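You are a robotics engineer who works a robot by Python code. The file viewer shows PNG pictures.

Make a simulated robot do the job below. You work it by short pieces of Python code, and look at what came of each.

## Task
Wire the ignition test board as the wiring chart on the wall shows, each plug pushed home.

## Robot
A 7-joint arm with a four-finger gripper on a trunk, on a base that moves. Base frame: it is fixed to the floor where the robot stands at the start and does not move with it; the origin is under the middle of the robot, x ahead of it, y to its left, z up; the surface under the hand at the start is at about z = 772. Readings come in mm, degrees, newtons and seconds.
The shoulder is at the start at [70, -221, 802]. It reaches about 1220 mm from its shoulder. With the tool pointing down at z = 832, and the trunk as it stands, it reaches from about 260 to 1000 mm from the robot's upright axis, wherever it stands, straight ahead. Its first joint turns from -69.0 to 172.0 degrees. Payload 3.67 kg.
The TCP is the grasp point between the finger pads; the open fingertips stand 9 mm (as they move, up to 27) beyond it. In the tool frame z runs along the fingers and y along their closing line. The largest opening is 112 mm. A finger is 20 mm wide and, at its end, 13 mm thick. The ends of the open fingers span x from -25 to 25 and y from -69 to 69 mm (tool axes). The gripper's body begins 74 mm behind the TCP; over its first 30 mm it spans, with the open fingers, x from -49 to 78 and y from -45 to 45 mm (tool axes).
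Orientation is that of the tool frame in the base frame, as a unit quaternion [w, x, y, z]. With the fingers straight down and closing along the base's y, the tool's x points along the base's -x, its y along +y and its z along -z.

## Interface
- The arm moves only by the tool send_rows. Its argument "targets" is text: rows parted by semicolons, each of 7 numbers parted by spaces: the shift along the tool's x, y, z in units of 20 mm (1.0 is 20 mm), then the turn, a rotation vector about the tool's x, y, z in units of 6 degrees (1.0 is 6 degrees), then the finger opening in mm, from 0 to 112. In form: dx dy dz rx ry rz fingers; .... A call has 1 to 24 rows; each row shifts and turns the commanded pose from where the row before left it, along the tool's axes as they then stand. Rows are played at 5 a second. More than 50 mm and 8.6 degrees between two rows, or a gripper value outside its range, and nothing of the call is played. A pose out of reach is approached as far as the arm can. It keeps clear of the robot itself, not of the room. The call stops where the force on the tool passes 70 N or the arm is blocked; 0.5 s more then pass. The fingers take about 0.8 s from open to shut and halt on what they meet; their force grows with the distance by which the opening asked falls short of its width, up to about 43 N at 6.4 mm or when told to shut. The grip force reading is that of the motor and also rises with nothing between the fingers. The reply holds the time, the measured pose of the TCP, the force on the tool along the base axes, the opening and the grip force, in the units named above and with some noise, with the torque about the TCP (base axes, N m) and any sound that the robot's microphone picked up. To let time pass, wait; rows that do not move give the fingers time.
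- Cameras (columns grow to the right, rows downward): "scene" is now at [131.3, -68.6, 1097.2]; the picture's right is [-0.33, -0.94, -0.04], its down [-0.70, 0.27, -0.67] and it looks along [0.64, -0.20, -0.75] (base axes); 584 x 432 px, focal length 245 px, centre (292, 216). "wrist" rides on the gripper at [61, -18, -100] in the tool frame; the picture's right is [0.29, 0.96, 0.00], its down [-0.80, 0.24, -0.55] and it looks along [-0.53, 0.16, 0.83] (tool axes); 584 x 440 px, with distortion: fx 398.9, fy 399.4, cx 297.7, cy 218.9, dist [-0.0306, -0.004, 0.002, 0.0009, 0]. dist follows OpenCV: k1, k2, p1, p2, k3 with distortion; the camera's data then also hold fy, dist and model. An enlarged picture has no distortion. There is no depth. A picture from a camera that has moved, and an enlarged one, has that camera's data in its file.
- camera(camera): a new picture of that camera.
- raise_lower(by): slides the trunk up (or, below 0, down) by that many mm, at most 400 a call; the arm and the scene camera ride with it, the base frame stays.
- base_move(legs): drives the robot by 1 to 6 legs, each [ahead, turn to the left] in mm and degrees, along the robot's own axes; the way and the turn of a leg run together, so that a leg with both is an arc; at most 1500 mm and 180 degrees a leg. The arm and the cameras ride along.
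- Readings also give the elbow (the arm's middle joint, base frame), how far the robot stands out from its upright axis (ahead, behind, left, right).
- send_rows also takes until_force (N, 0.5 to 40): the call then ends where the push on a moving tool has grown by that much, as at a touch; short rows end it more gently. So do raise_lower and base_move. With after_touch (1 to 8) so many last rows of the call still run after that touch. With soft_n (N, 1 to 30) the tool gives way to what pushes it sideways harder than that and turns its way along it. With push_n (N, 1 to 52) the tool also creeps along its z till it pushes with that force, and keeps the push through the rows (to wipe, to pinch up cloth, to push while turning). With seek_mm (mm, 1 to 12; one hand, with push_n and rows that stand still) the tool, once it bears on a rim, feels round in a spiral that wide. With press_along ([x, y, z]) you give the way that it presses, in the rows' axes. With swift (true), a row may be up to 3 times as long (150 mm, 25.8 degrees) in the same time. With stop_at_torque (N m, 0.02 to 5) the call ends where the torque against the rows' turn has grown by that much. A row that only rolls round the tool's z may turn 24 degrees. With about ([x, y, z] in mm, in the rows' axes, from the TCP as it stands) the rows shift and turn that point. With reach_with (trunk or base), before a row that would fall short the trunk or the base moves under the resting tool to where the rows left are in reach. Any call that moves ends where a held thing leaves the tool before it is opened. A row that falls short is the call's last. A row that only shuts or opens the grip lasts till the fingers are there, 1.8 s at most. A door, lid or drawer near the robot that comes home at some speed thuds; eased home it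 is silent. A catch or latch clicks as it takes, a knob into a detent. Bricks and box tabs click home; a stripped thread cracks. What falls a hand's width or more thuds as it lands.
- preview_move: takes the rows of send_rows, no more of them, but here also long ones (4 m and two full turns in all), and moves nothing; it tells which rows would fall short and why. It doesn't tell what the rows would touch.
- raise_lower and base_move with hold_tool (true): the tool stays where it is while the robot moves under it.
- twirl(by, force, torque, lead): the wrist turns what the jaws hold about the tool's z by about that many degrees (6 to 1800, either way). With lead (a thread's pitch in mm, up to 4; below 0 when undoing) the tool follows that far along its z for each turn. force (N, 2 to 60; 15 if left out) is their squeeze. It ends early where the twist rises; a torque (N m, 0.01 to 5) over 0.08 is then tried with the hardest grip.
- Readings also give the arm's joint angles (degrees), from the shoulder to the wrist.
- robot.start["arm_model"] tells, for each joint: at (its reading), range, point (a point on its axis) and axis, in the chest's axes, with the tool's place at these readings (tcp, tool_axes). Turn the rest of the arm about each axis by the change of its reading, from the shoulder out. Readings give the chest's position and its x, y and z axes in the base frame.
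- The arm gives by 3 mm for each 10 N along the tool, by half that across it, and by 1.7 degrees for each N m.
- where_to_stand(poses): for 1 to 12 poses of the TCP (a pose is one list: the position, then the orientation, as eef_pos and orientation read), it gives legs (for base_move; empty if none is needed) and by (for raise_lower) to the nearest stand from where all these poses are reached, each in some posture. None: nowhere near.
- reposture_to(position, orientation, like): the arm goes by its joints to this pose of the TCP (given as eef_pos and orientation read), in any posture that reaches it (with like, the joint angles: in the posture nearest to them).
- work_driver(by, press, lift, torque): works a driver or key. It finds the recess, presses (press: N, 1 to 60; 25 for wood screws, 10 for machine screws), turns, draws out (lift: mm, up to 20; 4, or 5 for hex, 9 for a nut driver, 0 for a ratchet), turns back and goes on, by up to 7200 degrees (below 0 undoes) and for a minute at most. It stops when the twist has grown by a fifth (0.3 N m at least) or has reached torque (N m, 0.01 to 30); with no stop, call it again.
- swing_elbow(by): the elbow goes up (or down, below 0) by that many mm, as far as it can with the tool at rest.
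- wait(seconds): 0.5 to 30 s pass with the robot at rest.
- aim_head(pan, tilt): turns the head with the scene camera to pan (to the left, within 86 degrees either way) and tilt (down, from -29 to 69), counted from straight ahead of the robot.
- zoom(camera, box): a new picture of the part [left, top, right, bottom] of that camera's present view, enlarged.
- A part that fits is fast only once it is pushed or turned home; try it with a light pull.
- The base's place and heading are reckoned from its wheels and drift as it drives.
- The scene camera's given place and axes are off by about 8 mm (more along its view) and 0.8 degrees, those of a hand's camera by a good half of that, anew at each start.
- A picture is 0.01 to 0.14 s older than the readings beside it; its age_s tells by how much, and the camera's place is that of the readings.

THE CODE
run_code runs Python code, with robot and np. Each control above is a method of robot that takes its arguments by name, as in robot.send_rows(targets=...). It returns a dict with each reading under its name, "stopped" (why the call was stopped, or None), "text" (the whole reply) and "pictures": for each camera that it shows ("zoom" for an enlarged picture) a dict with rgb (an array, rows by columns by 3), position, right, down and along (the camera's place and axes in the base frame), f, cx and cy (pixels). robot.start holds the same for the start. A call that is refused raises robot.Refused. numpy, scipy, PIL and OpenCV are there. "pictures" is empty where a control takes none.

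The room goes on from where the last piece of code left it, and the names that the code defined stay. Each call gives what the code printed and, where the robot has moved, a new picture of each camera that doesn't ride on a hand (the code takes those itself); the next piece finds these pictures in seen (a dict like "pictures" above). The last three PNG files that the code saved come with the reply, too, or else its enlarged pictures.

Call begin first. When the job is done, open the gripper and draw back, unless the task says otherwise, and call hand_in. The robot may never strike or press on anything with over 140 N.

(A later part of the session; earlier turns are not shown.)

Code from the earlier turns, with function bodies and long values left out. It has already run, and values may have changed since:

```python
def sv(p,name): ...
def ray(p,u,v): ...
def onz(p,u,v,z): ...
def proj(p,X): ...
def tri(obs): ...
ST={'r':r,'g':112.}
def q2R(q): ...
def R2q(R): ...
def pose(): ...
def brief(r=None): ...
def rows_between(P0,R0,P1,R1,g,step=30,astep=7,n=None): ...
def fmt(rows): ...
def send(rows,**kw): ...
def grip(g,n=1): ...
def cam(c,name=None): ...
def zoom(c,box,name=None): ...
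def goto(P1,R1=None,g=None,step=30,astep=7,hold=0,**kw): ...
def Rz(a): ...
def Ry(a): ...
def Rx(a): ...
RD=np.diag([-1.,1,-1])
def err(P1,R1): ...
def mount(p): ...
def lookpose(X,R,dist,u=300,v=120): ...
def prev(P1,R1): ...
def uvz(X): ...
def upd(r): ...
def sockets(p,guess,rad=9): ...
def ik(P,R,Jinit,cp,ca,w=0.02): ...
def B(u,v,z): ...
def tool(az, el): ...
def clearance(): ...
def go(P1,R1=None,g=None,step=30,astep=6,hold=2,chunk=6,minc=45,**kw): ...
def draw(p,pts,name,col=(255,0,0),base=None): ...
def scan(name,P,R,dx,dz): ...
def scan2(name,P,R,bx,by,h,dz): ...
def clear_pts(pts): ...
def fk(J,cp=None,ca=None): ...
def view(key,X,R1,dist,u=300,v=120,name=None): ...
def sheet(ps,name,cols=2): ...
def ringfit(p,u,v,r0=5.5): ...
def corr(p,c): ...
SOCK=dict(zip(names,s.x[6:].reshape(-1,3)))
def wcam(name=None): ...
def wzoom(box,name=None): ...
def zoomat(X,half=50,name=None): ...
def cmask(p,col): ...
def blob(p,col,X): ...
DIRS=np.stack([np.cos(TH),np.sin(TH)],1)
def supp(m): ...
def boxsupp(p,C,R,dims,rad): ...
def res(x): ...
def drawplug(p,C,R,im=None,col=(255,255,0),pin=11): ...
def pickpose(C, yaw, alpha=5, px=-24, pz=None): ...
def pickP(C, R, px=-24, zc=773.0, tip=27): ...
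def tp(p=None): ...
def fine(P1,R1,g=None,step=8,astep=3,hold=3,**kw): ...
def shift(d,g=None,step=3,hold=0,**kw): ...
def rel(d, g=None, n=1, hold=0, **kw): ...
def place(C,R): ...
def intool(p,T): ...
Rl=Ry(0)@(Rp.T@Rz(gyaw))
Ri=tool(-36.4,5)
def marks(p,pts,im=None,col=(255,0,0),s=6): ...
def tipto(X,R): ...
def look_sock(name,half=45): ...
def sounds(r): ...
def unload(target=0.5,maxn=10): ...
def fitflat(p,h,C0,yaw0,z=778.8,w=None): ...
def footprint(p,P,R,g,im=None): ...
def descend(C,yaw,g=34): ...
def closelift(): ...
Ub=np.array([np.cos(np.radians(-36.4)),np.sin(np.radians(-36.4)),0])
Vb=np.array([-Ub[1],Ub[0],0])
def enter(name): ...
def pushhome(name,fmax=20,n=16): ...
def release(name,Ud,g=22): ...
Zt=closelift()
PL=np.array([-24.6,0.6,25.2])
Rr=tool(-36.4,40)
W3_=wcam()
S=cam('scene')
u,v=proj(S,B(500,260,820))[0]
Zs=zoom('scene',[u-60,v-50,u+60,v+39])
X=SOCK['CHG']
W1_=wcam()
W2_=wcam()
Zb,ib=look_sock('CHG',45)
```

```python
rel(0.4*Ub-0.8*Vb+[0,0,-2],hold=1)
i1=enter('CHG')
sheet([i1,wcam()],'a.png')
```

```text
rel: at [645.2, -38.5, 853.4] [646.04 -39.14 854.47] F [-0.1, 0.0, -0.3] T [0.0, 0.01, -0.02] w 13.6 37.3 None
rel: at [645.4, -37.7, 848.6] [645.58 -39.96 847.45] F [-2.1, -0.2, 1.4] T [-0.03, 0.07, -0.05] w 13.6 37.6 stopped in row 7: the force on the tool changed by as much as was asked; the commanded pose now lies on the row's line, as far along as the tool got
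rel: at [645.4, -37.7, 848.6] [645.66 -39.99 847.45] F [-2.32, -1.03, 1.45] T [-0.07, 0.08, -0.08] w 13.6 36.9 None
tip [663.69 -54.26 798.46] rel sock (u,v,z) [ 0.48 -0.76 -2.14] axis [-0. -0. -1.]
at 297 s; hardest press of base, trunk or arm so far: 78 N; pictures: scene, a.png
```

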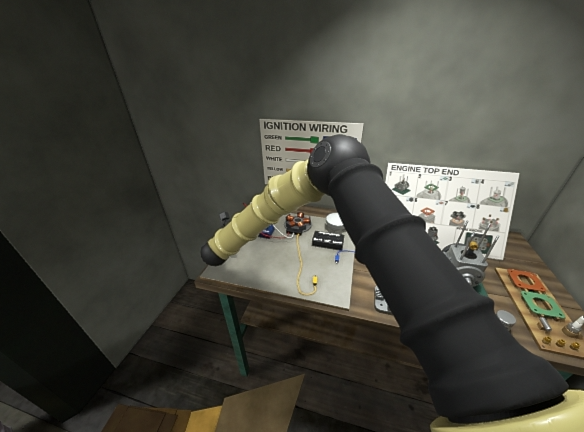

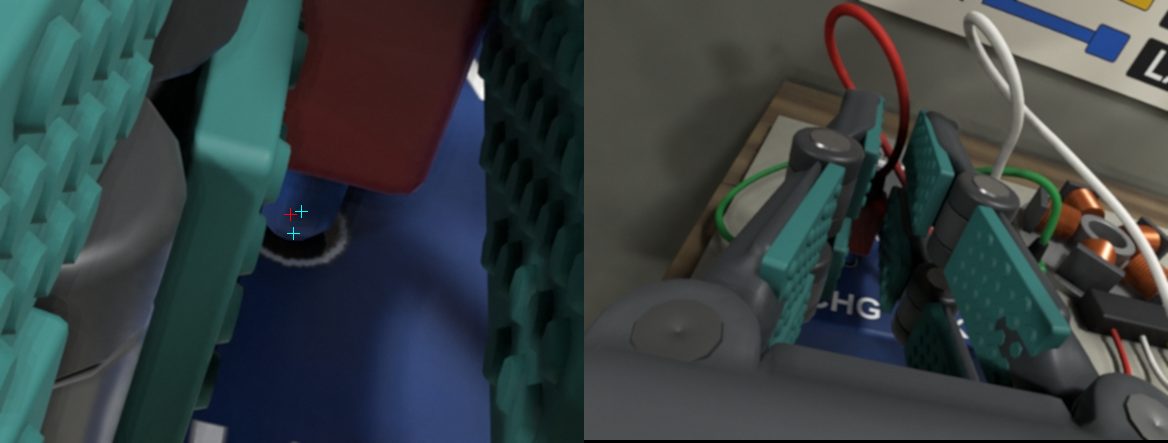

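```python
rel([-0.55,-0.25,0],hold=2)
i1,h=pushhome('CHG');print(h)
sheet([i1,wcam()],'a.png')
```

```text
rel: at [645.3, -37.8, 848.4] [645.5  -40.13 847.32] F [-1.18, -0.36, 0.44] T [-0.05, 0.05, -0.03] w 13.6 36.9 None
rel: at [645.8, -38.8, 846.2] [645.12 -39.34 848.13] F [-0.71, 0.16, 1.72] T [-0.01, -0.03, -0.01] w 13.6 37.1 None
rel: at [645.2, -38.8, 846.6] [644.79 -39.04 846.52] F [0.27, 0.33, 2.86] T [0.01, 0.0, -0.01] w 13.6 36.8 None
rel: at [644.8, -39.0, 845.5] [645.5  -40.1  846.67] F [-0.08, 0.67, 4.35] T [-0.04, -0.06, 0.03] w 13.6 36.9 None
rel: at [644.8, -39.1, 844.3] [645.84 -40.98 844.68] F [-0.29, -0.04, 5.83] T [-0.06, -0.11, -0.03] w 13.6 37.8 None
rel: at [644.9, -39.1, 844.0] [645.98 -40.95 844.3 ] F [-2.47, 0.79, 7.84] T [-0.1, -0.04, -0.02] w 13.6 37.5 None
rel: at [645.1, -37.6, 844.0] [644.76 -38.99 844.23] F [-2.76, 0.25, 9.22] T [-0.08, -0.03, -0.06] w 13.6 36.6 None
rel: at [645.7, -38.0, 842.9] [643.4  -38.32 842.29] F [-3.28, 0.21, 10.82] T [-0.14, -0.08, -0.07] w 13.6 37.6 None
rel: at [644.9, -37.9, 839.0] [645.06 -39.91 839.64] F [-2.49, 0.36, 9.04] T [-0.1, -0.05, -0.08] w 13.6 37.0 None
['heard: snap']
rel: at [645.6, -38.4, 838.6] [643.94 -39.73 839.25] F [-2.61, 0.24, 8.83] T [-0.13, -0.06, -0.07] w 13.6 37.2 None
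rel: at [645.3, -38.5, 838.7] [644.35 -39.54 838.78] F [-3.25, 0.56, 10.37] T [-0.18, -0.11, -0.03] w 13.6 36.9 None
rel: at [645.1, -38.4, 838.5] [644.89 -39.81 839.37] F [-2.88, 0.77, 14.31] T [-0.18, -0.17, -0.07] w 13.6 37.2 None
rel: at [645.0, -38.3, 838.5] [644.03 -39.65 838.85] F [-3.03, 0.46, 16.06] T [-0.23, -0.21, -0.08] w 13.6 36.7 None
rel: at [645.0, -38.3, 838.4] [644.03 -39.6  838.8 ] F [-3.17, 0.2, 18.26] T [-0.26, -0.21, -0.02] w 13.6 36.6 None
rel: at [644.9, -38.2, 838.4] [644.74 -39.17 838.88] F [-5.7, 0.28, 22.62] T [-0.28, -0.18, -0.03] w 13.6 37.1 None
tip [663.62 -53.88 790.34] rel sock (u,v,z) [  0.21  -0.49 -10.26] axis [ 0.02 -0.01 -1.  ]
['heard: snap']
at 310 s; hardest press of base, trunk or arm so far: 78 N; pictures: scene, a.png
```

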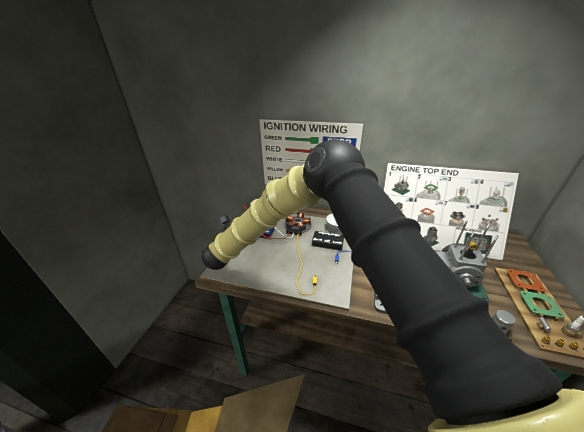

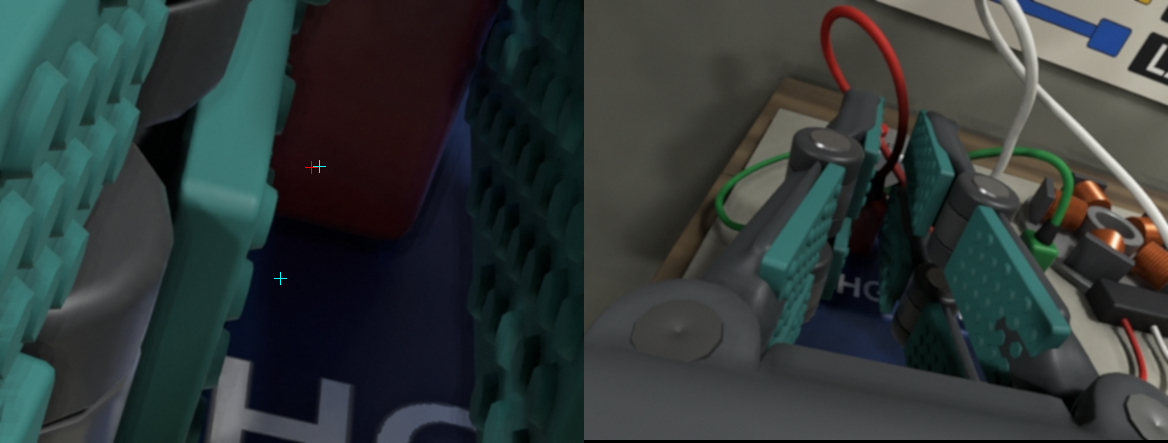

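```python
release('CHG',Ub,g=20)
```

```text
rel: at [645.2, -38.4, 838.5] [643.47 -39.58 838.52] F [-5.0, 1.03, 14.09] T [-0.17, -0.1, -0.05] w 13.6 37.2 None
[]
rel: at [645.4, -38.6, 838.7] [644.07 -39.88 838.53] F [-3.93, 2.09, 7.61] T [-0.06, -0.04, -0.02] w 13.6 37.7 None
[]
rel: at [645.4, -38.8, 838.9] [645.53 -40.01 839.2 ] F [-1.45, 2.21, 2.95] T [0.05, -0.04, 0.02] w 13.6 37.1 None
[]
rel: at [645.6, -38.8, 838.9] [644.62 -40.03 839.04] F [-2.35, 0.98, 0.68] T [0.01, 0.06, 0.01] w 13.6 37.4 None
[]
t 316.0 pos [646.7, -40.0, 838.5] q [0.212, 0.7, -0.231, 0.642] F [0.4, -0.4, 0.1] T [0.0, 0.0, 0.02] w 20.0 ff 0.2 stop None
   J [108.2, -4.1, 38.8, 83.9, -143.0, -85.8, -44.4] elbow [233.7, -166.4, 1190.2]
rel: at [618.7, -18.4, 842.0] [618.01 -20.26 841.77] F [-0.4, -0.6, 0.6] T [-0.03, -0.01, 0.0] w 20.0 0.2 None
rel: at [598.1, -3.5, 860.3] [597.53  -6.52 860.41] F [0.3, 0.3, 1.0] T [-0.03, -0.02, -0.01] w 59.7 0.1 None
at 320 s; hardest press of base, trunk or arm so far: 78 N; pictures: scene, a.png
```

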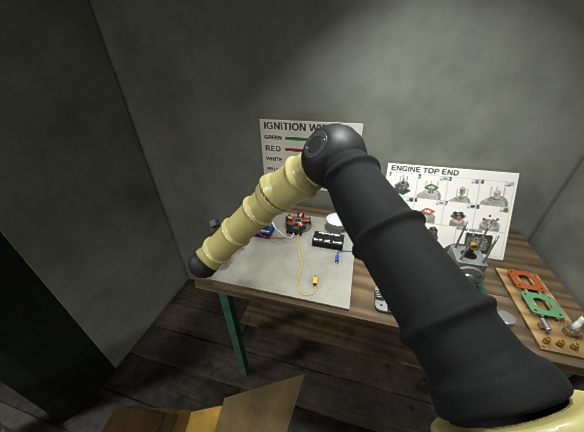

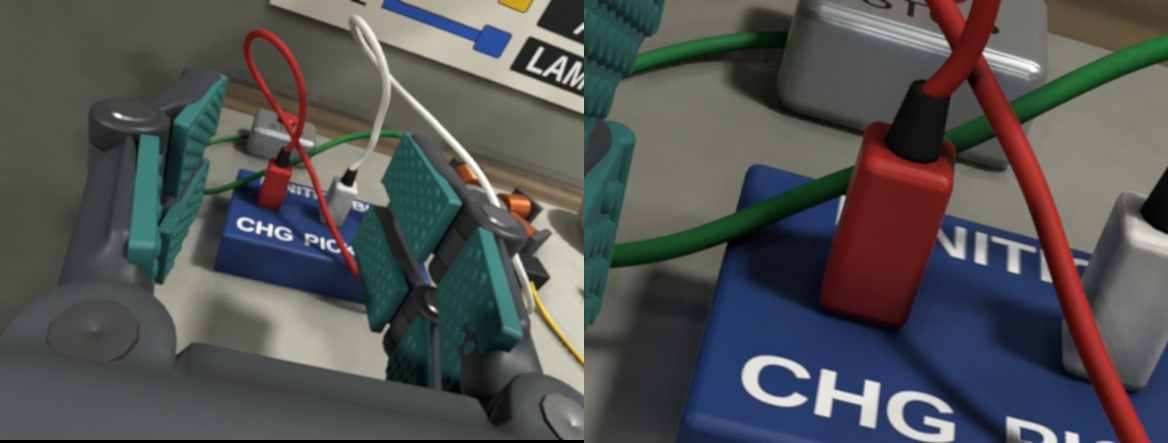

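```python
go(B(420,320,910),tool(-36.4,15),step=15,astep=5)
go(B(390,200,940),tool(-36.4,75),step=20,astep=6,g=80)
Bc=np.array([390,-293,779.]);byaw=147
R1=Rz(byaw)@RD
go(B(420,20,940),R1)
go(lookpose(Bc,R1,190,300,150),R1,hold=3,astep=8);print(pose()[0],clearance(),ST['r']['joint angles'])
Wa=wcam();Za=zoomat(Bc,70)
sheet([Wa,Za],'a.png')
```

```text
[ 404.5 -295.4  854.4] (118, 'fore-card') [110.4, 47.6, 64.7, 100.7, -78.3, -78.2, -110.0]
at 330 s; hardest press of base, trunk or arm so far: 78 N; pictures: scene, a.png
```

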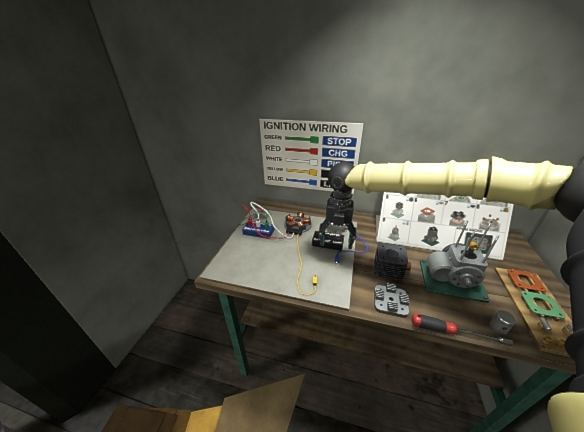

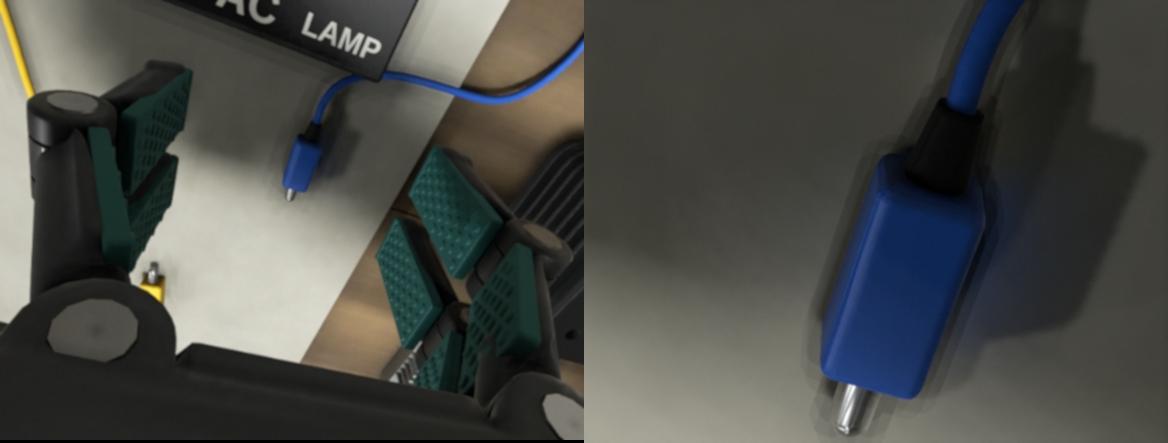

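```python
hp=np.array([(880,160),(888,153),(905,153),(976,176),(983,190),(984,225),(980,240),(922,387),(913,399),(902,398),(828,379),(821,368),(822,335),(825,320)],float)-[584,0]
Bc,byaw=fitflat(Za,(hp@DIRS.T).max(0),Bc,byaw)
Rp=pickpose(Bc,byaw);Pp=pickP(Bc,Rp);print(Pp)
Zb=zoomat(Bc+Rz(byaw)@[-25,0,0],130)
for u,v in [(380,80),(180,5)]:
    X=onz(Wa,u,v,800.6);print('box edge',X,Rp.T@(X-Pp))
for u,v in [(318,112),(325,95),(340,82),(360,77),(400,78),(450,92)]:
    X=onz(Wa,u,v,774.5);print('lead',Rp.T@(X-Pp))
sheet([drawplug(Za,Bc,Rz(byaw),pin=9),footprint(Zb,Pp,Rp,30)],'b.png')
```

```text
fit [ 382.17 -293.87  145.77] rms 1.1238727172920333
[ 403.77 -308.57  802.08]
box edge [ 418.11 -335.44  800.6 ] [26.99 14.16 -0.88]
box edge [ 464.03 -271.58  800.6 ] [ 29.04 -64.48  -1.06]
lead [ 1.98 -0.53 27.51]
lead [10.53 -0.17 26.76]
lead [18.2   4.26 26.09]
lead [23.1  12.03 25.66]
lead [28.41 29.4  25.2 ]
lead [30.05 54.15 25.05]
at 330 s; hardest press of base, trunk or arm so far: 78 N; pictures: b.png
```

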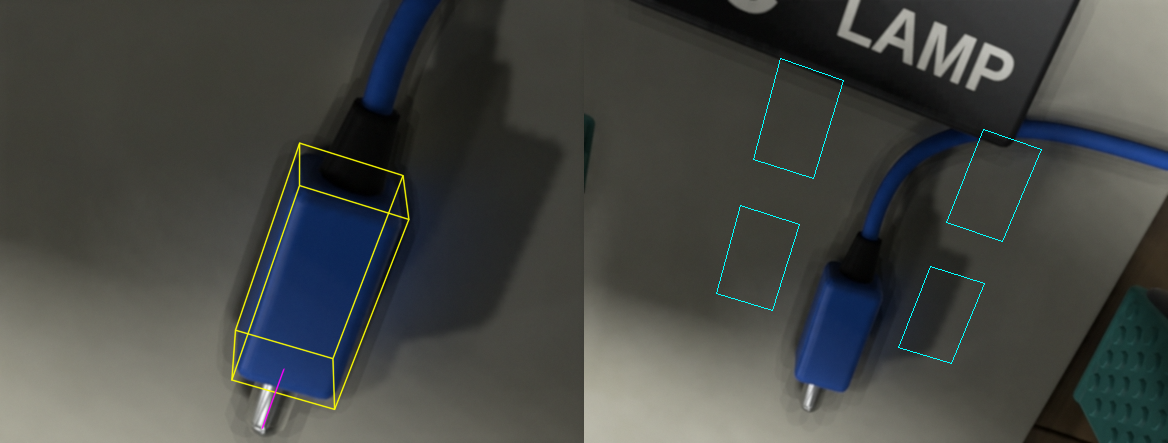

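```python
def descend(C,yaw,g=34,px=-24):
    Rp=pickpose(C,yaw);Pp=pickP(C,Rp,px=px)
    go(Pp+[0,0,45],Rp,g=g,hold=3,step=15)
    r=fine(Pp+[0,0,7],Rp,step=4,until_force=3)
    if not r['stopped']: r=rel([0,0,-12],n=12,until_force=3)
    W=wcam();Z=zoomat(C,80)
    sheet([drawplug(W,C,Rz(yaw),pin=9),drawplug(Z,C,Rz(yaw),pin=9)],'a.png')
    T=tp();print('plug in tool',T[1].T@(C-T[0]))
descend(Bc,byaw,g=30,px=-19);print(clearance())
```

```text
fine: at [ 399.56 -307.45  807.31] err [-0.06 -1.7  -1.76] [0.32 0.05 0.03] F [-0.06, 0.31, 0.17] T [0.0, 0.0, -0.02] w 29.5 None
rel: at [401.1, -306.1, 801.1] [ 399.94 -306.96  801.7 ] F [-0.2, -0.7, 1.2] T [-0.03, 0.01, 0.08] w 29.5 0.8 stopped in row 8: the force on the tool changed by as much as was asked; the commanded pose now lies on the row's line, as far along as the tool got
plug in tool [-19.88  -0.77  24.81]
(96, 'fore-card')
at 336 s; hardest press of base, trunk or arm so far: 78 N; pictures: scene, a.png
```

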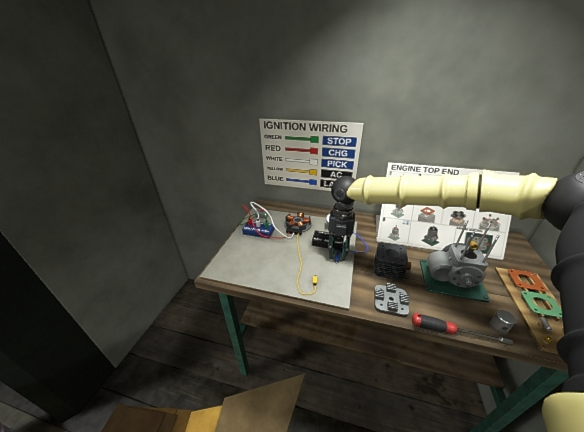

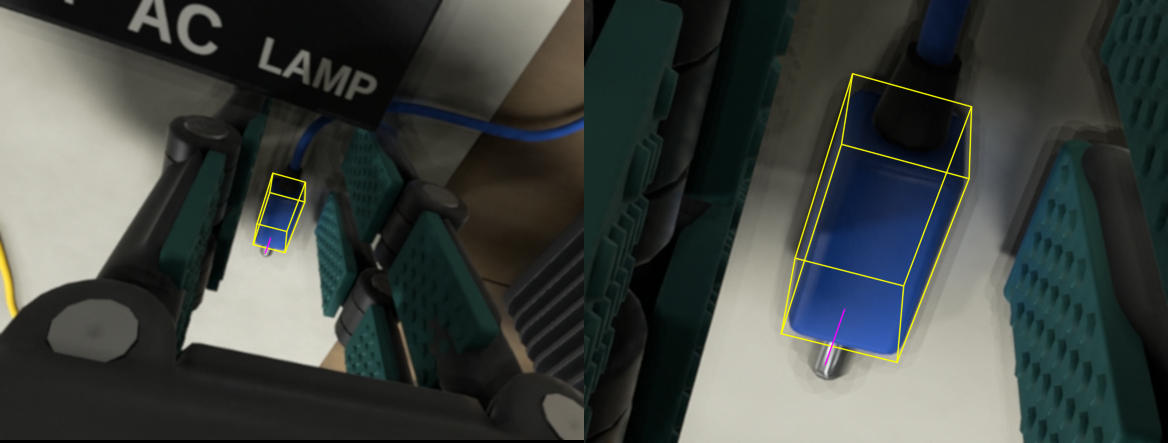

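```python
Zt=closelift()
PL=np.array([-21.0,0.6,24.8])
sheet([drawplug(Zt,PL,Rl,pin=9),wcam()],'a.png')
```

```text
rel: at [401.2, -306.5, 801.6] [ 399.99 -307.38  802.25] F [0.5, 0.2, 0.0] T [0.0, -0.02, 0.01] w 29.5 0.0 None
t 339.1 pos [400.8, -306.0, 801.4] q [-0.013, 0.955, -0.293, -0.042] F [-0.7, 0.9, -0.1] T [0.0, 0.0, -0.01] w 13.1 ff 43.3 stop None
   J [106.9, 47.4, 63.1, 97.8, -75.5, -76.5, -112.5] elbow [14.8, -548.9, 1141.0]
rel: at [400.9, -306.3, 827.7] [ 401.36 -307.14  827.57] F [-0.19, -0.13, -0.4] T [0.02, 0.03, 0.02] w 13.1 43.1 None
at 340 s; hardest press of base, trunk or arm so far: 78 N; pictures: scene, a.png
```

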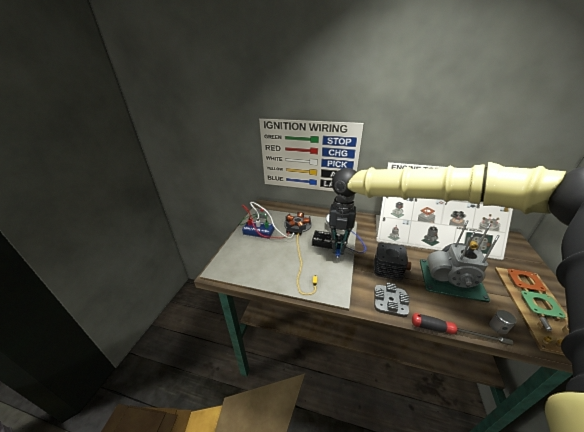

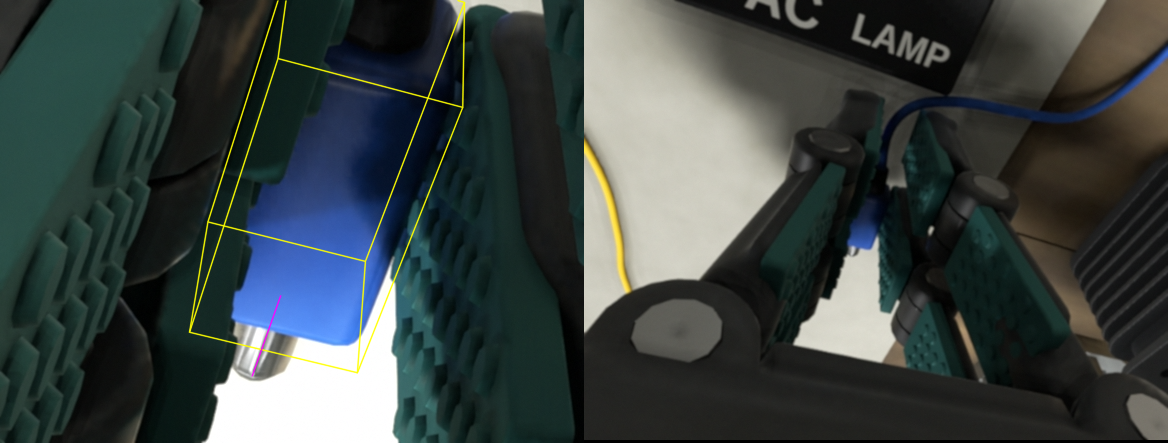

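```python
PL=np.array([-20.5,0.5,24.9]);TIP=PL+Rl[:,0]*22.3
X=SOCK['LAMP']
print(prev(tipto(X+[0,0,-10],Ri),Ri))
Rr=tool(-36.4,90);go(place(B(495,-25,845),Rr),Rr,step=10,astep=5);brief()
Rr=tool(-36.4,45);go(place(B(525,-25,855),Rr),Rr,step=10,astep=5);brief();print(clearance())
W2_=wcam()
go(tipto(X-20*Ub+[0,0,35],Ri),Ri,step=12,astep=4,minc=30);brief();print(clearance())
S=cam('scene');u,v=proj(S,B(450,-25,820))[0];Zs=zoom('scene',[u-70,v-60,u+70,v+44])
sheet([W2_,wcam(),Zs],'a.png')
```

```text
every row is in reach
t 342.1 pos [413.3, -308.8, 869.5] q [0.003, 0.95, -0.312, -0.002] F [-0.1, -0.2, 1.0] T [0.01, -0.04, 0.03] w 13.1 ff 42.7 stop None
   J [112.7, 47.1, 63.3, 98.5, -76.1, -78.8, -109.1] elbow [5.7, -545.4, 1176.9]
t 345.1 pos [418.4, -313.5, 887.0] q [0.119, 0.877, -0.289, 0.365] F [0.0, 0.4, -0.4] T [-0.01, 0.0, -0.01] w 13.1 ff 43.5 stop None
   J [117.5, 48.5, 55.6, 119.4, -127.4, -75.0, -76.8] elbow [-19.0, -552.7, 1196.9]
(124, 'fore-parts')
t 349.9 pos [421.6, -313.6, 879.8] q [0.213, 0.7, -0.231, 0.641] F [-0.6, 0.1, -0.2] T [0.01, -0.02, 0.0] w 13.1 ff 42.3 stop None
   J [123.0, 28.4, 27.1, 123.6, -163.6, -92.6, -37.3] elbow [83.0, -435.0, 1276.7]
(44, 'fore-parts')
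at 350 s; hardest press of base, trunk or arm so far: 78 N; pictures: scene, a.png
```

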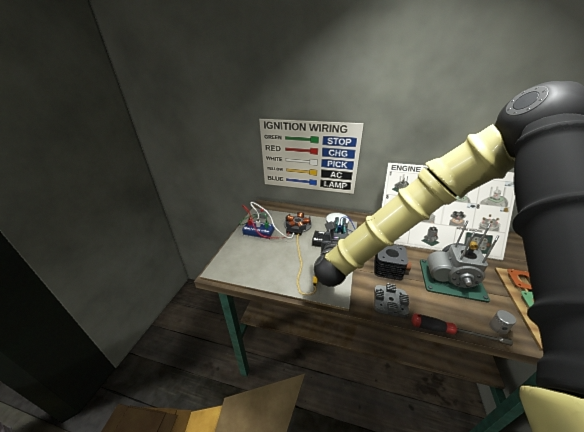

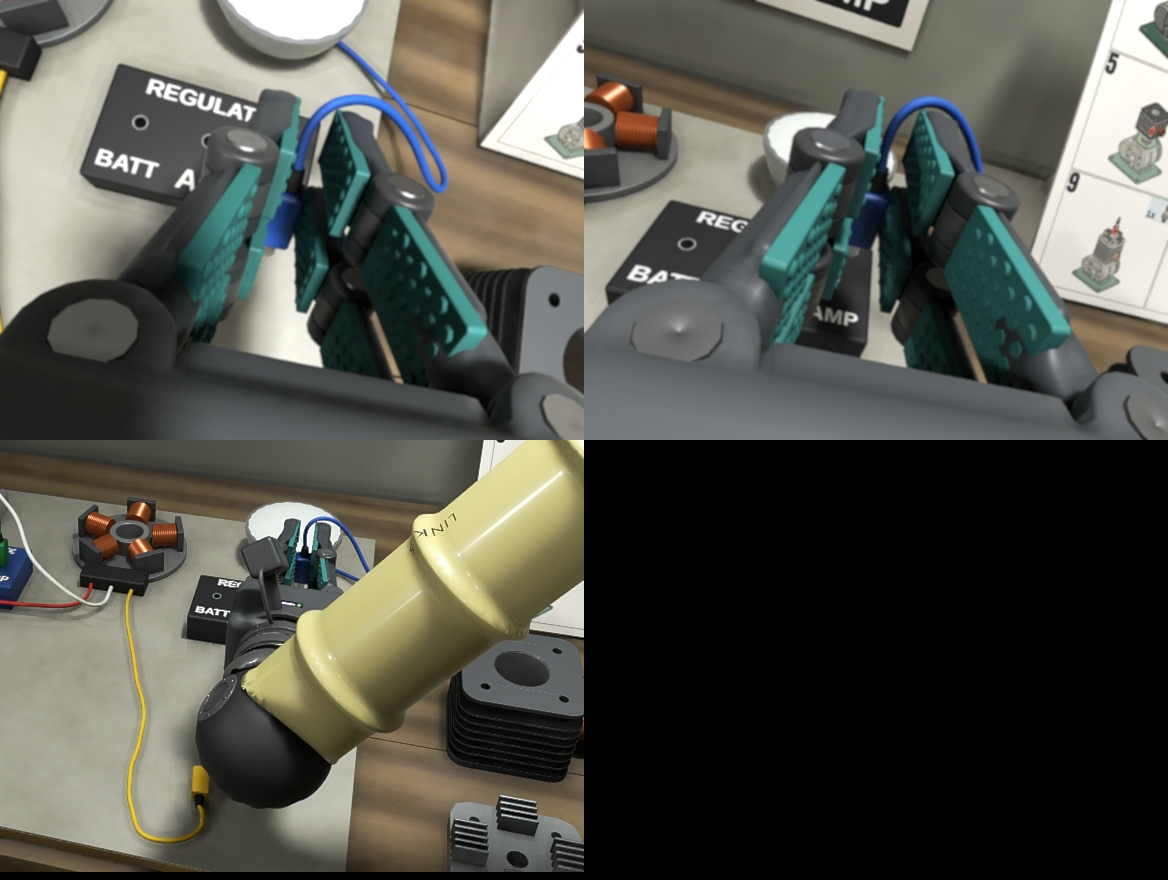

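```python
r=upd(robot.swing_elbow(by=40));brief();print(clearance())
fine(tipto(X-0.5*Ub+[0,0,18],Ri),Ri,until_force=4);brief()
fine(tipto(X-0.5*Ub+[0,0,7],Ri),Ri,step=3,until_force=4);brief();print(clearance())
Zb,ib=look_sock('LAMP',45)
sheet([ib,wcam()],'a.png')
```

```text
t 351.0 pos [421.8, -313.9, 879.8] q [0.211, 0.701, -0.23, 0.641] F [-0.6, 0.4, 0.2] T [0.0, 0.04, 0.01] w 13.1 ff 43.0 stop None
   J [126.9, 20.5, 20.0, 123.6, -159.1, -89.5, -28.5] elbow [101.2, -373.8, 1318.4]
(52, 'fore-parts')
fine: at [ 435.64 -322.68  862.82] err [-0.94  1.09 -0.67] [-0.05  0.17 -0.09] F [0.29, 0.11, 0.01] T [0.0, 0.03, -0.03] w 13.1 None
t 352.8 pos [436.6, -321.3, 862.7] q [0.212, 0.701, -0.231, 0.64] F [-0.5, 0.1, 0.2] T [0.0, 0.03, -0.03] w 13.1 ff 42.9 stop None
   J [125.9, 17.0, 17.2, 120.9, -158.5, -87.3, -24.8] elbow [119.4, -347.8, 1315.3]
fine: at [ 437.04 -322.62  853.16] err [0.46 1.15 0.67] [-0.04  0.21 -0.05] F [0.22, -0.19, -0.35] T [0.0, -0.01, 0.01] w 13.1 None
t 354.4 pos [438.0, -322.5, 854.4] q [0.212, 0.702, -0.23, 0.64] F [-0.3, -0.4, -0.9] T [0.0, -0.01, 0.01] w 13.1 ff 43.1 stop None
   J [124.9, 16.8, 16.9, 120.4, -158.9, -87.6, -24.2] elbow [123.8, -348.3, 1308.4]
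(47, 'fore-parts')
tip [ 455.09 -336.73  808.21] rel sock (u,v,z) [-0.88  1.1   7.61] axis [-0. -0. -1.]
at 354 s; hardest press of base, trunk or arm so far: 78 N; pictures: scene, a.png
```

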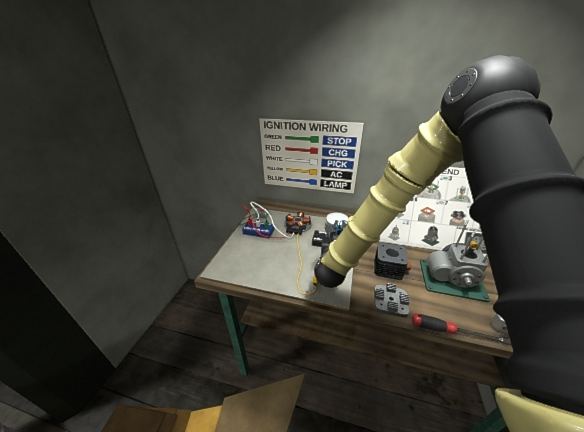

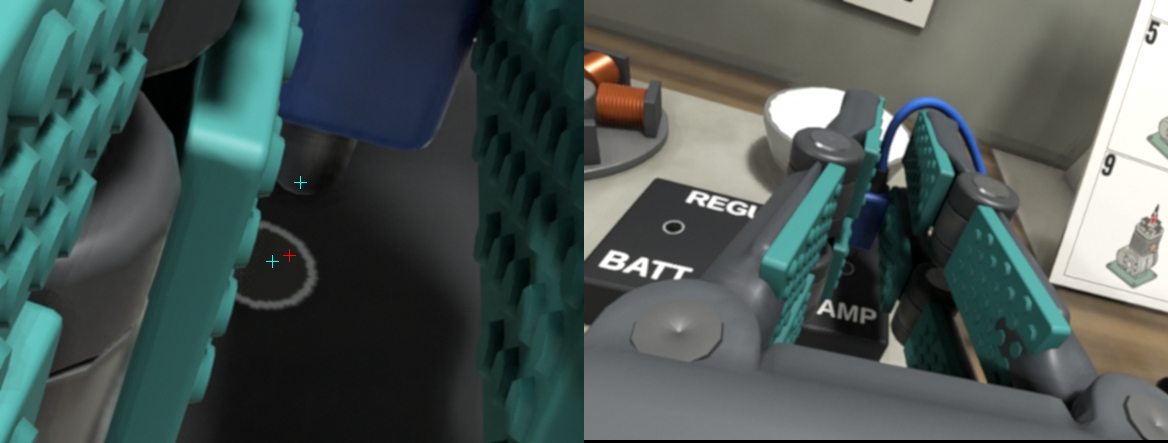

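```python
rel(-0.4*Ub+0.6*Vb+[0,0,-3],hold=1)
i1=enter('LAMP')
sheet([i1,wcam()],'a.png')
```

```text
rel: at [438.2, -322.1, 849.6] [ 437.91 -324.36  849.43] F [-0.6, -0.3, 0.2] T [0.01, -0.01, 0.04] w 13.1 43.0 None
rel: at [439.0, -324.2, 844.7] [ 436.87 -324.04  845.26] F [0.3, -0.1, 0.3] T [-0.02, 0.01, 0.01] w 13.1 42.5 stopped in row 7: the force on the tool changed by as much as was asked; the commanded pose now lies on the row's line, as far along as the tool got
rel: at [439.1, -323.9, 844.5] [ 437.59 -323.07  843.45] F [-0.83, -0.93, 0.54] T [-0.1, 0.02, -0.04] w 13.1 42.7 None
tip [ 455.94 -337.41  798.69] rel sock (u,v,z) [ 0.21  1.01 -1.91] axis [ 0. -0. -1.]
at 358 s; hardest press of base, trunk or arm so far: 78 N; pictures: scene, a.png
```

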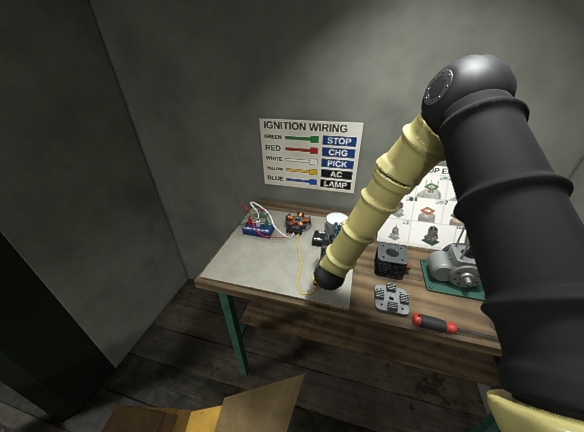

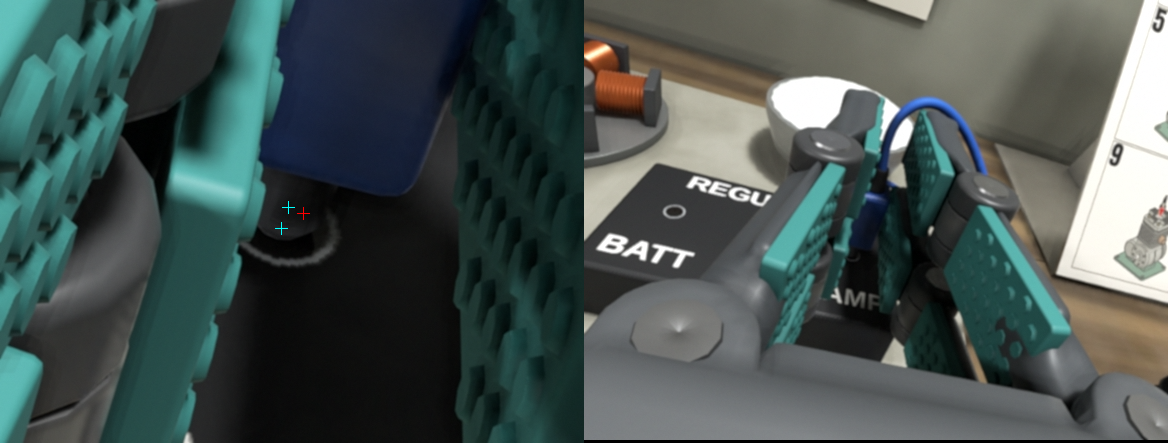

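```python
rel([-0.4,-0.2,0],hold=2)
i1,h=pushhome('LAMP');print(h)
sheet([i1,wcam()],'a.png')
```

```text
rel: at [439.1, -323.9, 844.5] [ 437.67 -323.    843.46] F [-1.23, -1.26, 0.69] T [-0.08, 0.04, -0.06] w 13.1 42.7 None
rel: at [439.1, -324.1, 844.3] [ 437.49 -323.18  843.15] F [-0.68, 0.15, 0.88] T [0.02, 0.01, 0.02] w 13.1 42.6 None
rel: at [438.5, -321.8, 842.1] [ 437.48 -323.72  843.09] F [-0.65, -1.6, 2.31] T [-0.09, 0.01, -0.05] w 13.1 42.9 None
rel: at [437.6, -322.3, 843.6] [ 437.15 -323.39  842.5 ] F [-1.04, -0.95, 3.48] T [-0.08, 0.01, -0.02] w 13.1 42.6 None
rel: at [438.8, -322.6, 840.7] [ 436.27 -323.65  840.99] F [-3.14, 0.44, 5.92] T [-0.04, -0.02, -0.05] w 13.1 42.6 None
rel: at [438.8, -322.6, 840.4] [ 436.36 -323.61  840.75] F [-2.74, 0.45, 6.63] T [-0.09, -0.01, -0.02] w 13.1 42.3 None
rel: at [437.1, -322.6, 839.7] [ 437.   -323.41  839.59] F [-3.52, -0.13, 9.66] T [-0.12, -0.03, -0.07] w 13.1 43.0 None
rel: at [436.8, -321.4, 838.6] [ 437.08 -323.83  838.77] F [-3.43, -0.34, 11.4] T [-0.17, -0.05, -0.06] w 13.1 42.3 None
rel: at [436.3, -322.4, 836.8] [ 436.02 -323.92  836.21] F [-3.1, -0.48, 8.73] T [-0.12, -0.06, -0.05] w 13.1 43.0 None
['heard: snap']
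rel: at [437.7, -322.2, 834.9] [ 436.06 -323.88  834.61] F [-3.32, -0.12, 10.37] T [-0.13, -0.03, -0.05] w 13.1 42.8 None
rel: at [437.6, -322.1, 834.8] [ 435.95 -323.85  834.56] F [-3.88, 0.53, 12.54] T [-0.17, -0.03, -0.05] w 13.1 42.6 None
rel: at [437.6, -322.1, 834.8] [ 438.51 -323.83  834.7 ] F [-4.09, 0.09, 15.08] T [-0.15, -0.11, -0.07] w 13.1 43.2 None
rel: at [437.5, -322.0, 834.7] [ 436.89 -323.56  834.22] F [-4.11, -0.56, 17.69] T [-0.19, -0.11, -0.03] w 13.1 43.3 None
rel: at [437.4, -321.9, 834.6] [ 437.58 -323.77  836.23] F [-4.14, -0.6, 22.75] T [-0.22, -0.19, -0.12] w 13.1 42.8 None
tip [ 456.57 -338.58  791.9 ] rel sock (u,v,z) [ 1.38  0.39 -8.7 ] axis [ 0.02 -0.01 -1.  ]
['heard: snap']
at 370 s; hardest press of base, trunk or arm so far: 78 N; pictures: scene, a.png
```

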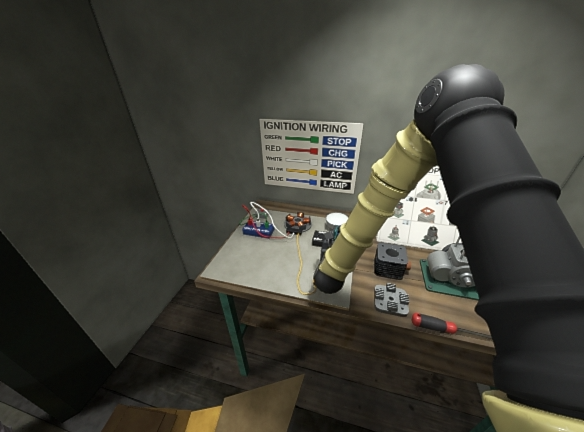

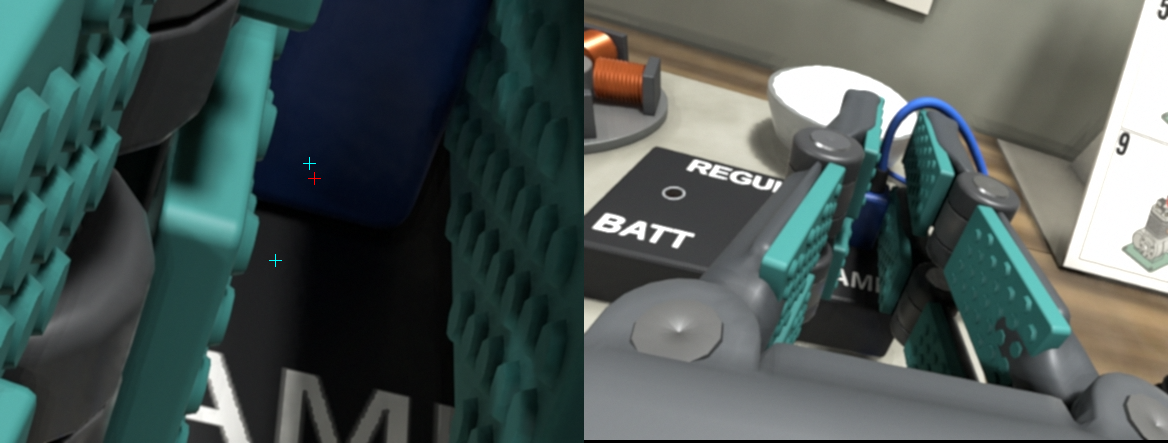

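```python
release('LAMP',Ub,g=22);brief();print(clearance())
```

```text
rel: at [437.7, -322.1, 834.8] [ 437.24 -323.66  835.56] F [-3.31, -0.61, 12.47] T [-0.15, -0.07, -0.05] w 13.1 42.8 None
[]
rel: at [437.9, -322.3, 835.0] [ 436.05 -323.51  836.54] F [-2.69, 0.05, 4.81] T [-0.04, 0.01, -0.06] w 13.1 43.5 None
[]
rel: at [438.0, -322.4, 835.0] [ 438.98 -324.01  835.07] F [-2.84, 0.77, 2.2] T [0.0, 0.04, -0.08] w 13.1 43.1 None
[]
rel: at [438.0, -322.4, 835.0] [ 438.88 -324.01  835.07] F [-2.51, 0.71, 2.61] T [-0.02, 0.07, -0.02] w 13.1 43.1 None
[]
rel: at [438.1, -322.5, 835.1] [ 437.88 -323.7   834.77] F [-2.62, 0.71, -1.37] T [0.06, 0.08, -0.02] w 13.1 43.2 None
[]
t 377.2 pos [440.5, -323.7, 834.7] q [0.21, 0.699, -0.231, 0.643] F [0.1, 0.5, -0.5] T [0.02, 0.01, 0.0] w 22.3 ff 0.1 stop None
   J [123.8, 12.9, 14.0, 119.3, -157.8, -87.2, -19.3] elbow [143.2, -318.4, 1304.0]
rel: at [410.0, -303.8, 838.4] [ 409.84 -304.32  837.92] F [-0.1, 0.3, 0.0] T [0.02, 0.02, 0.01] w 22.3 0.0 None
rel: at [391.5, -288.2, 859.0] [ 389.44 -290.25  859.25] F [0.2, -0.6, -0.1] T [0.0, 0.0, 0.01] w 60.3 0.0 None
t 380.9 pos [391.5, -288.2, 859.0] q [0.211, 0.698, -0.231, 0.643] F [0.2, -0.6, -0.1] T [0.0, 0.0, 0.01] w 60.3 ff 0.0 stop None
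   J [127.6, 9.2, 14.2, 127.0, -153.6, -91.0, -15.7] elbow [139.0, -281.8, 1333.6]
(53, 'fore-table')
at 381 s; hardest press of base, trunk or arm so far: 78 N; pictures: scene, a.png
```

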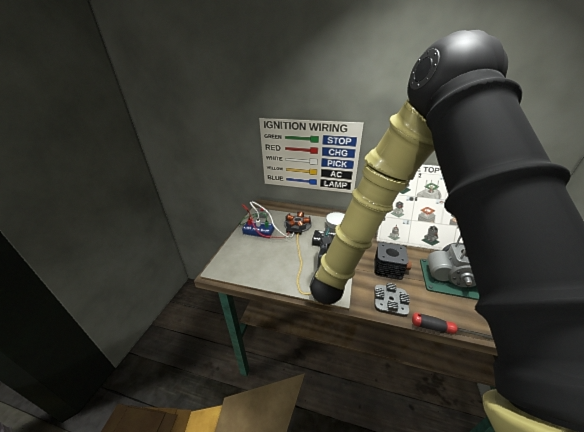

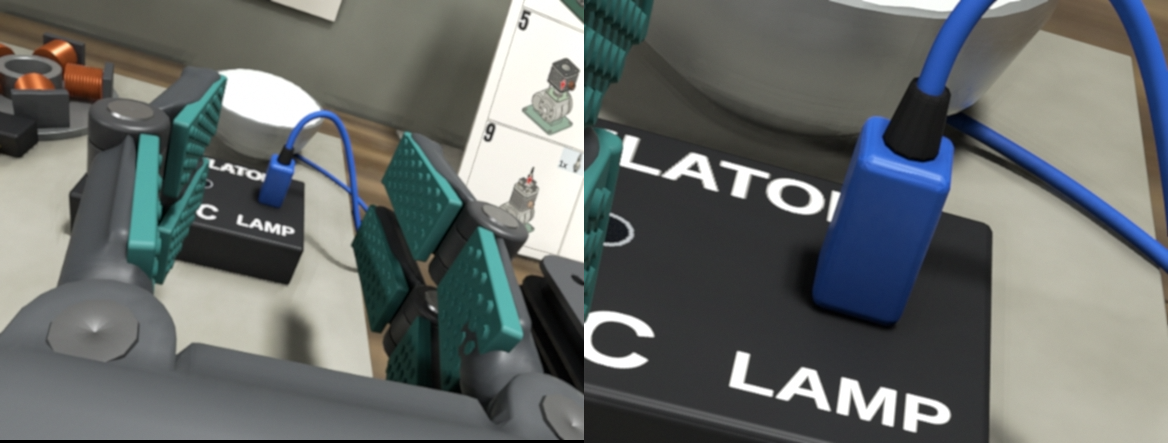

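```python
go(B(450,0,920),tool(-36.4,25),step=15,astep=5,minc=30)
go(B(400,30,930),tool(-36.4,85),step=20,astep=6,g=80)
Yc=np.array([328,-181,779.]);yyaw=-27
go(B(380,35,900),Rz(60)@RD,astep=8)
R1=Rz(yyaw)@RD
go(lookpose(Yc,R1,190,300,140),R1,hold=3,astep=8);print(pose()[0],clearance(),ST['r']['joint angles'])
Wa=wcam();Za=zoomat(Yc,70)
Yc,yyaw=fitflat(Za,supp(blob(Za,'yellow',Yc)),Yc,yyaw)
Rp=pickpose(Yc,yyaw);Pp=pickP(Yc,Rp,px=-23);print(Pp,prev(Pp,Rp))
Zb=zoomat(Yc+Rz(yyaw)@[-20,0,0],130)
sheet([Wa,drawplug(Za,Yc,Rz(yyaw),pin=9),footprint(Zb,Pp,Rp,34)],'a.png')
```

```text
[ 320.  -180.8  854.1] (189, 'fore-parts') [147.4, -2.1, 6.0, 116.2, -2.7, -31.1, 23.7]
fit [ 321.57 -180.11  -29.39] rms 0.5660111640412386
[ 299.68 -167.78  802.08] every row is in reach
at 392 s; hardest press of base, trunk or arm so far: 78 N; pictures: scene, a.png
```

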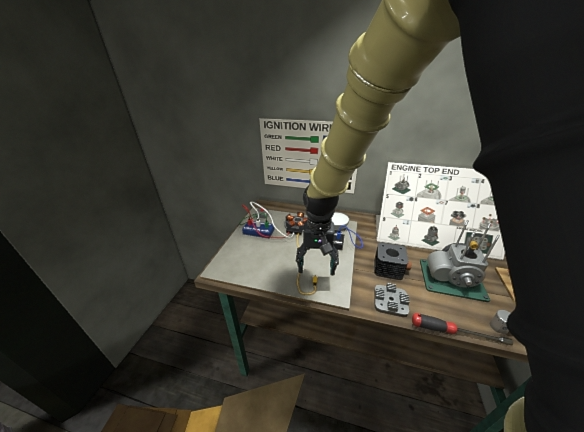

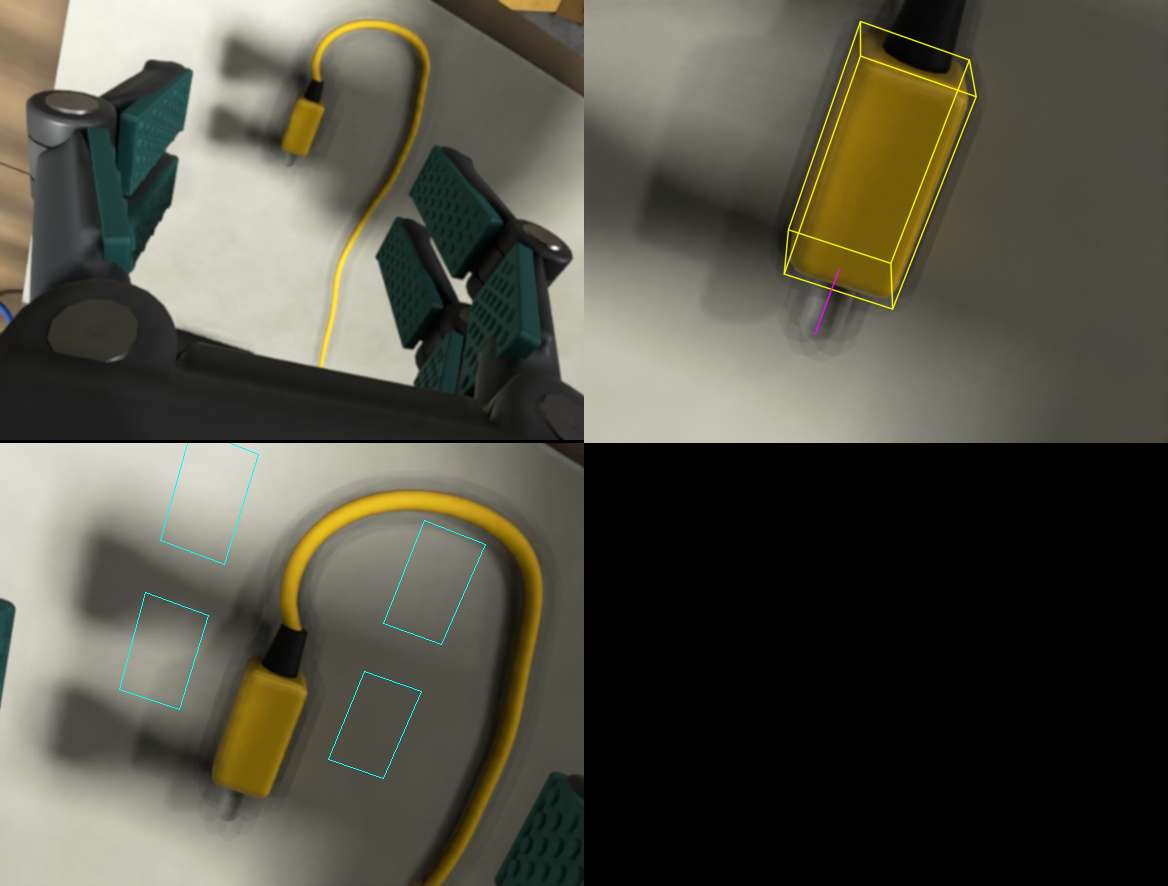

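```python
descend(Yc,yyaw,g=32,px=-20.5);brief();print(clearance())
```

```text
fine: at [ 300.86 -167.91  808.42] err [-1.01  1.11 -0.65] [ 0.11 -0.2   0.05] F [-0.05, -0.25, 0.46] T [0.02, 0.0, 0.01] w 32.3 None
rel: at [302.6, -167.8, 801.2] [ 301.74 -168.28  801.62] F [0.0, 0.3, 2.0] T [-0.03, 0.04, 0.03] w 32.3 0.4 stopped in row 10: the force on the tool changed by as much as was asked; the commanded pose now lies on the row's line, as far along as the tool got
plug in tool [-20.99  -0.69  24.75]
t 398.5 pos [302.6, -167.8, 801.2] q [0.045, 0.253, 0.966, -0.01] F [0.0, 0.3, 2.0] T [-0.03, 0.04, 0.03] w 32.3 ff 0.4 stop stopped in row 10: the force on the tool changed by as much as was asked; the commanded pose now lies on the row's line, as far along as the tool got
   J [144.6, -6.2, 5.7, 121.3, -1.2, -18.2, 26.8] elbow [65.2, -130.3, 1450.6]
(151, 'fore-parts')
at 399 s; hardest press of base, trunk or arm so far: 78 N; pictures: scene, a.png
```

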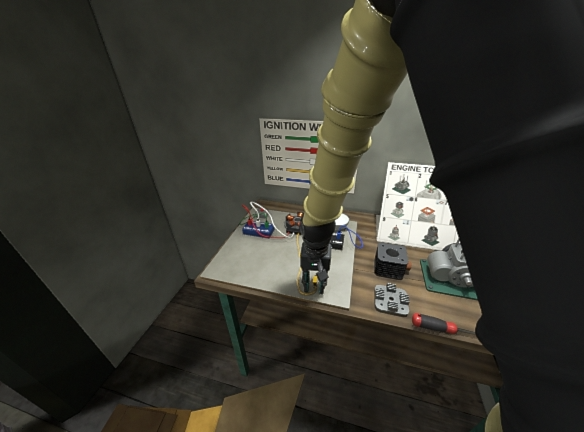

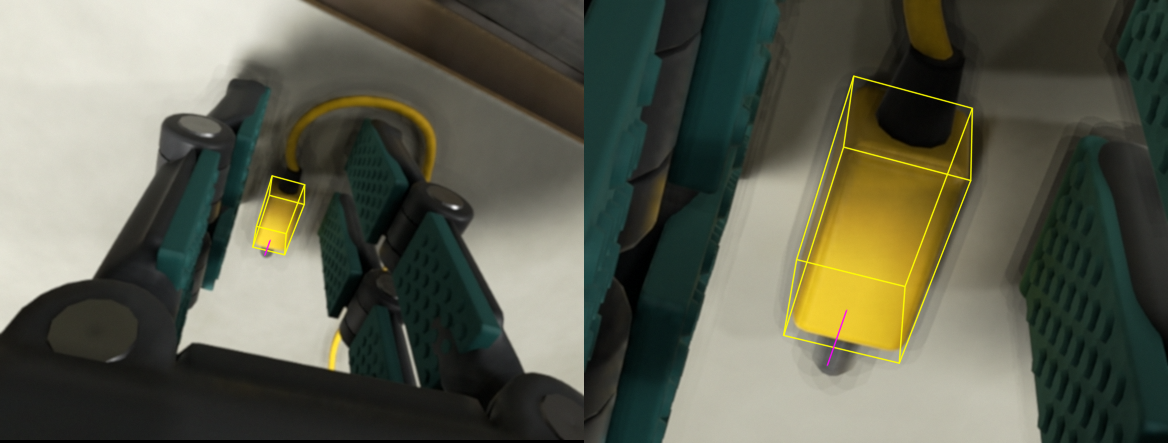

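```python
Zt=closelift()
PL=np.array([-21.3,0.6,24.8])
W1_=wcam()
Rr=Rz(yyaw)@RD;go(place(B(410,60,870),Rr),Rr,step=12,astep=5);brief()
r=upd(robot.swing_elbow(by=-120));brief();print(clearance())
sheet([drawplug(Zt,PL,Rl,pin=9),W1_,wcam()],'a.png')
```

```text
rel: at [302.6, -167.2, 801.9] [ 302.78 -168.74  802.49] F [-0.1, 0.0, -0.4] T [0.02, 0.01, 0.0] w 32.3 0.1 None
t 402.0 pos [302.5, -167.2, 801.8] q [0.045, 0.254, 0.966, -0.009] F [-0.2, 0.2, 0.0] T [-0.02, -0.01, 0.01] w 13.1 ff 38.0 stop None
   J [144.7, -6.0, 5.7, 121.3, -1.2, -18.3, 26.8] elbow [65.2, -132.9, 1449.4]
rel: at [303.0, -167.4, 826.2] [ 300.94 -169.93  827.2 ] F [-0.08, -0.19, -0.13] T [0.02, -0.01, 0.01] w 13.1 38.0 None
t 406.1 pos [354.7, -170.0, 893.4] q [-0.002, 0.254, 0.967, 0.002] F [-0.4, 0.4, 0.3] T [0.0, 0.0, -0.03] w 13.1 ff 37.9 stop None
   J [148.6, -3.4, 6.7, 110.9, -0.6, -37.6, 25.4] elbow [33.9, -151.2, 1472.6]
t 408.3 pos [354.6, -170.4, 893.4] q [-0.002, 0.254, 0.967, 0.002] F [0.3, 0.6, 0.4] T [0.03, 0.0, 0.01] w 13.1 ff 37.8 stop None
   J [134.3, 30.1, 39.4, 110.9, -58.2, -58.2, 71.7] elbow [21.8, -427.6, 1347.3]
(233, 'fore-parts')
at 408 s; hardest press of base, trunk or arm so far: 78 N; pictures: scene, a.png
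```

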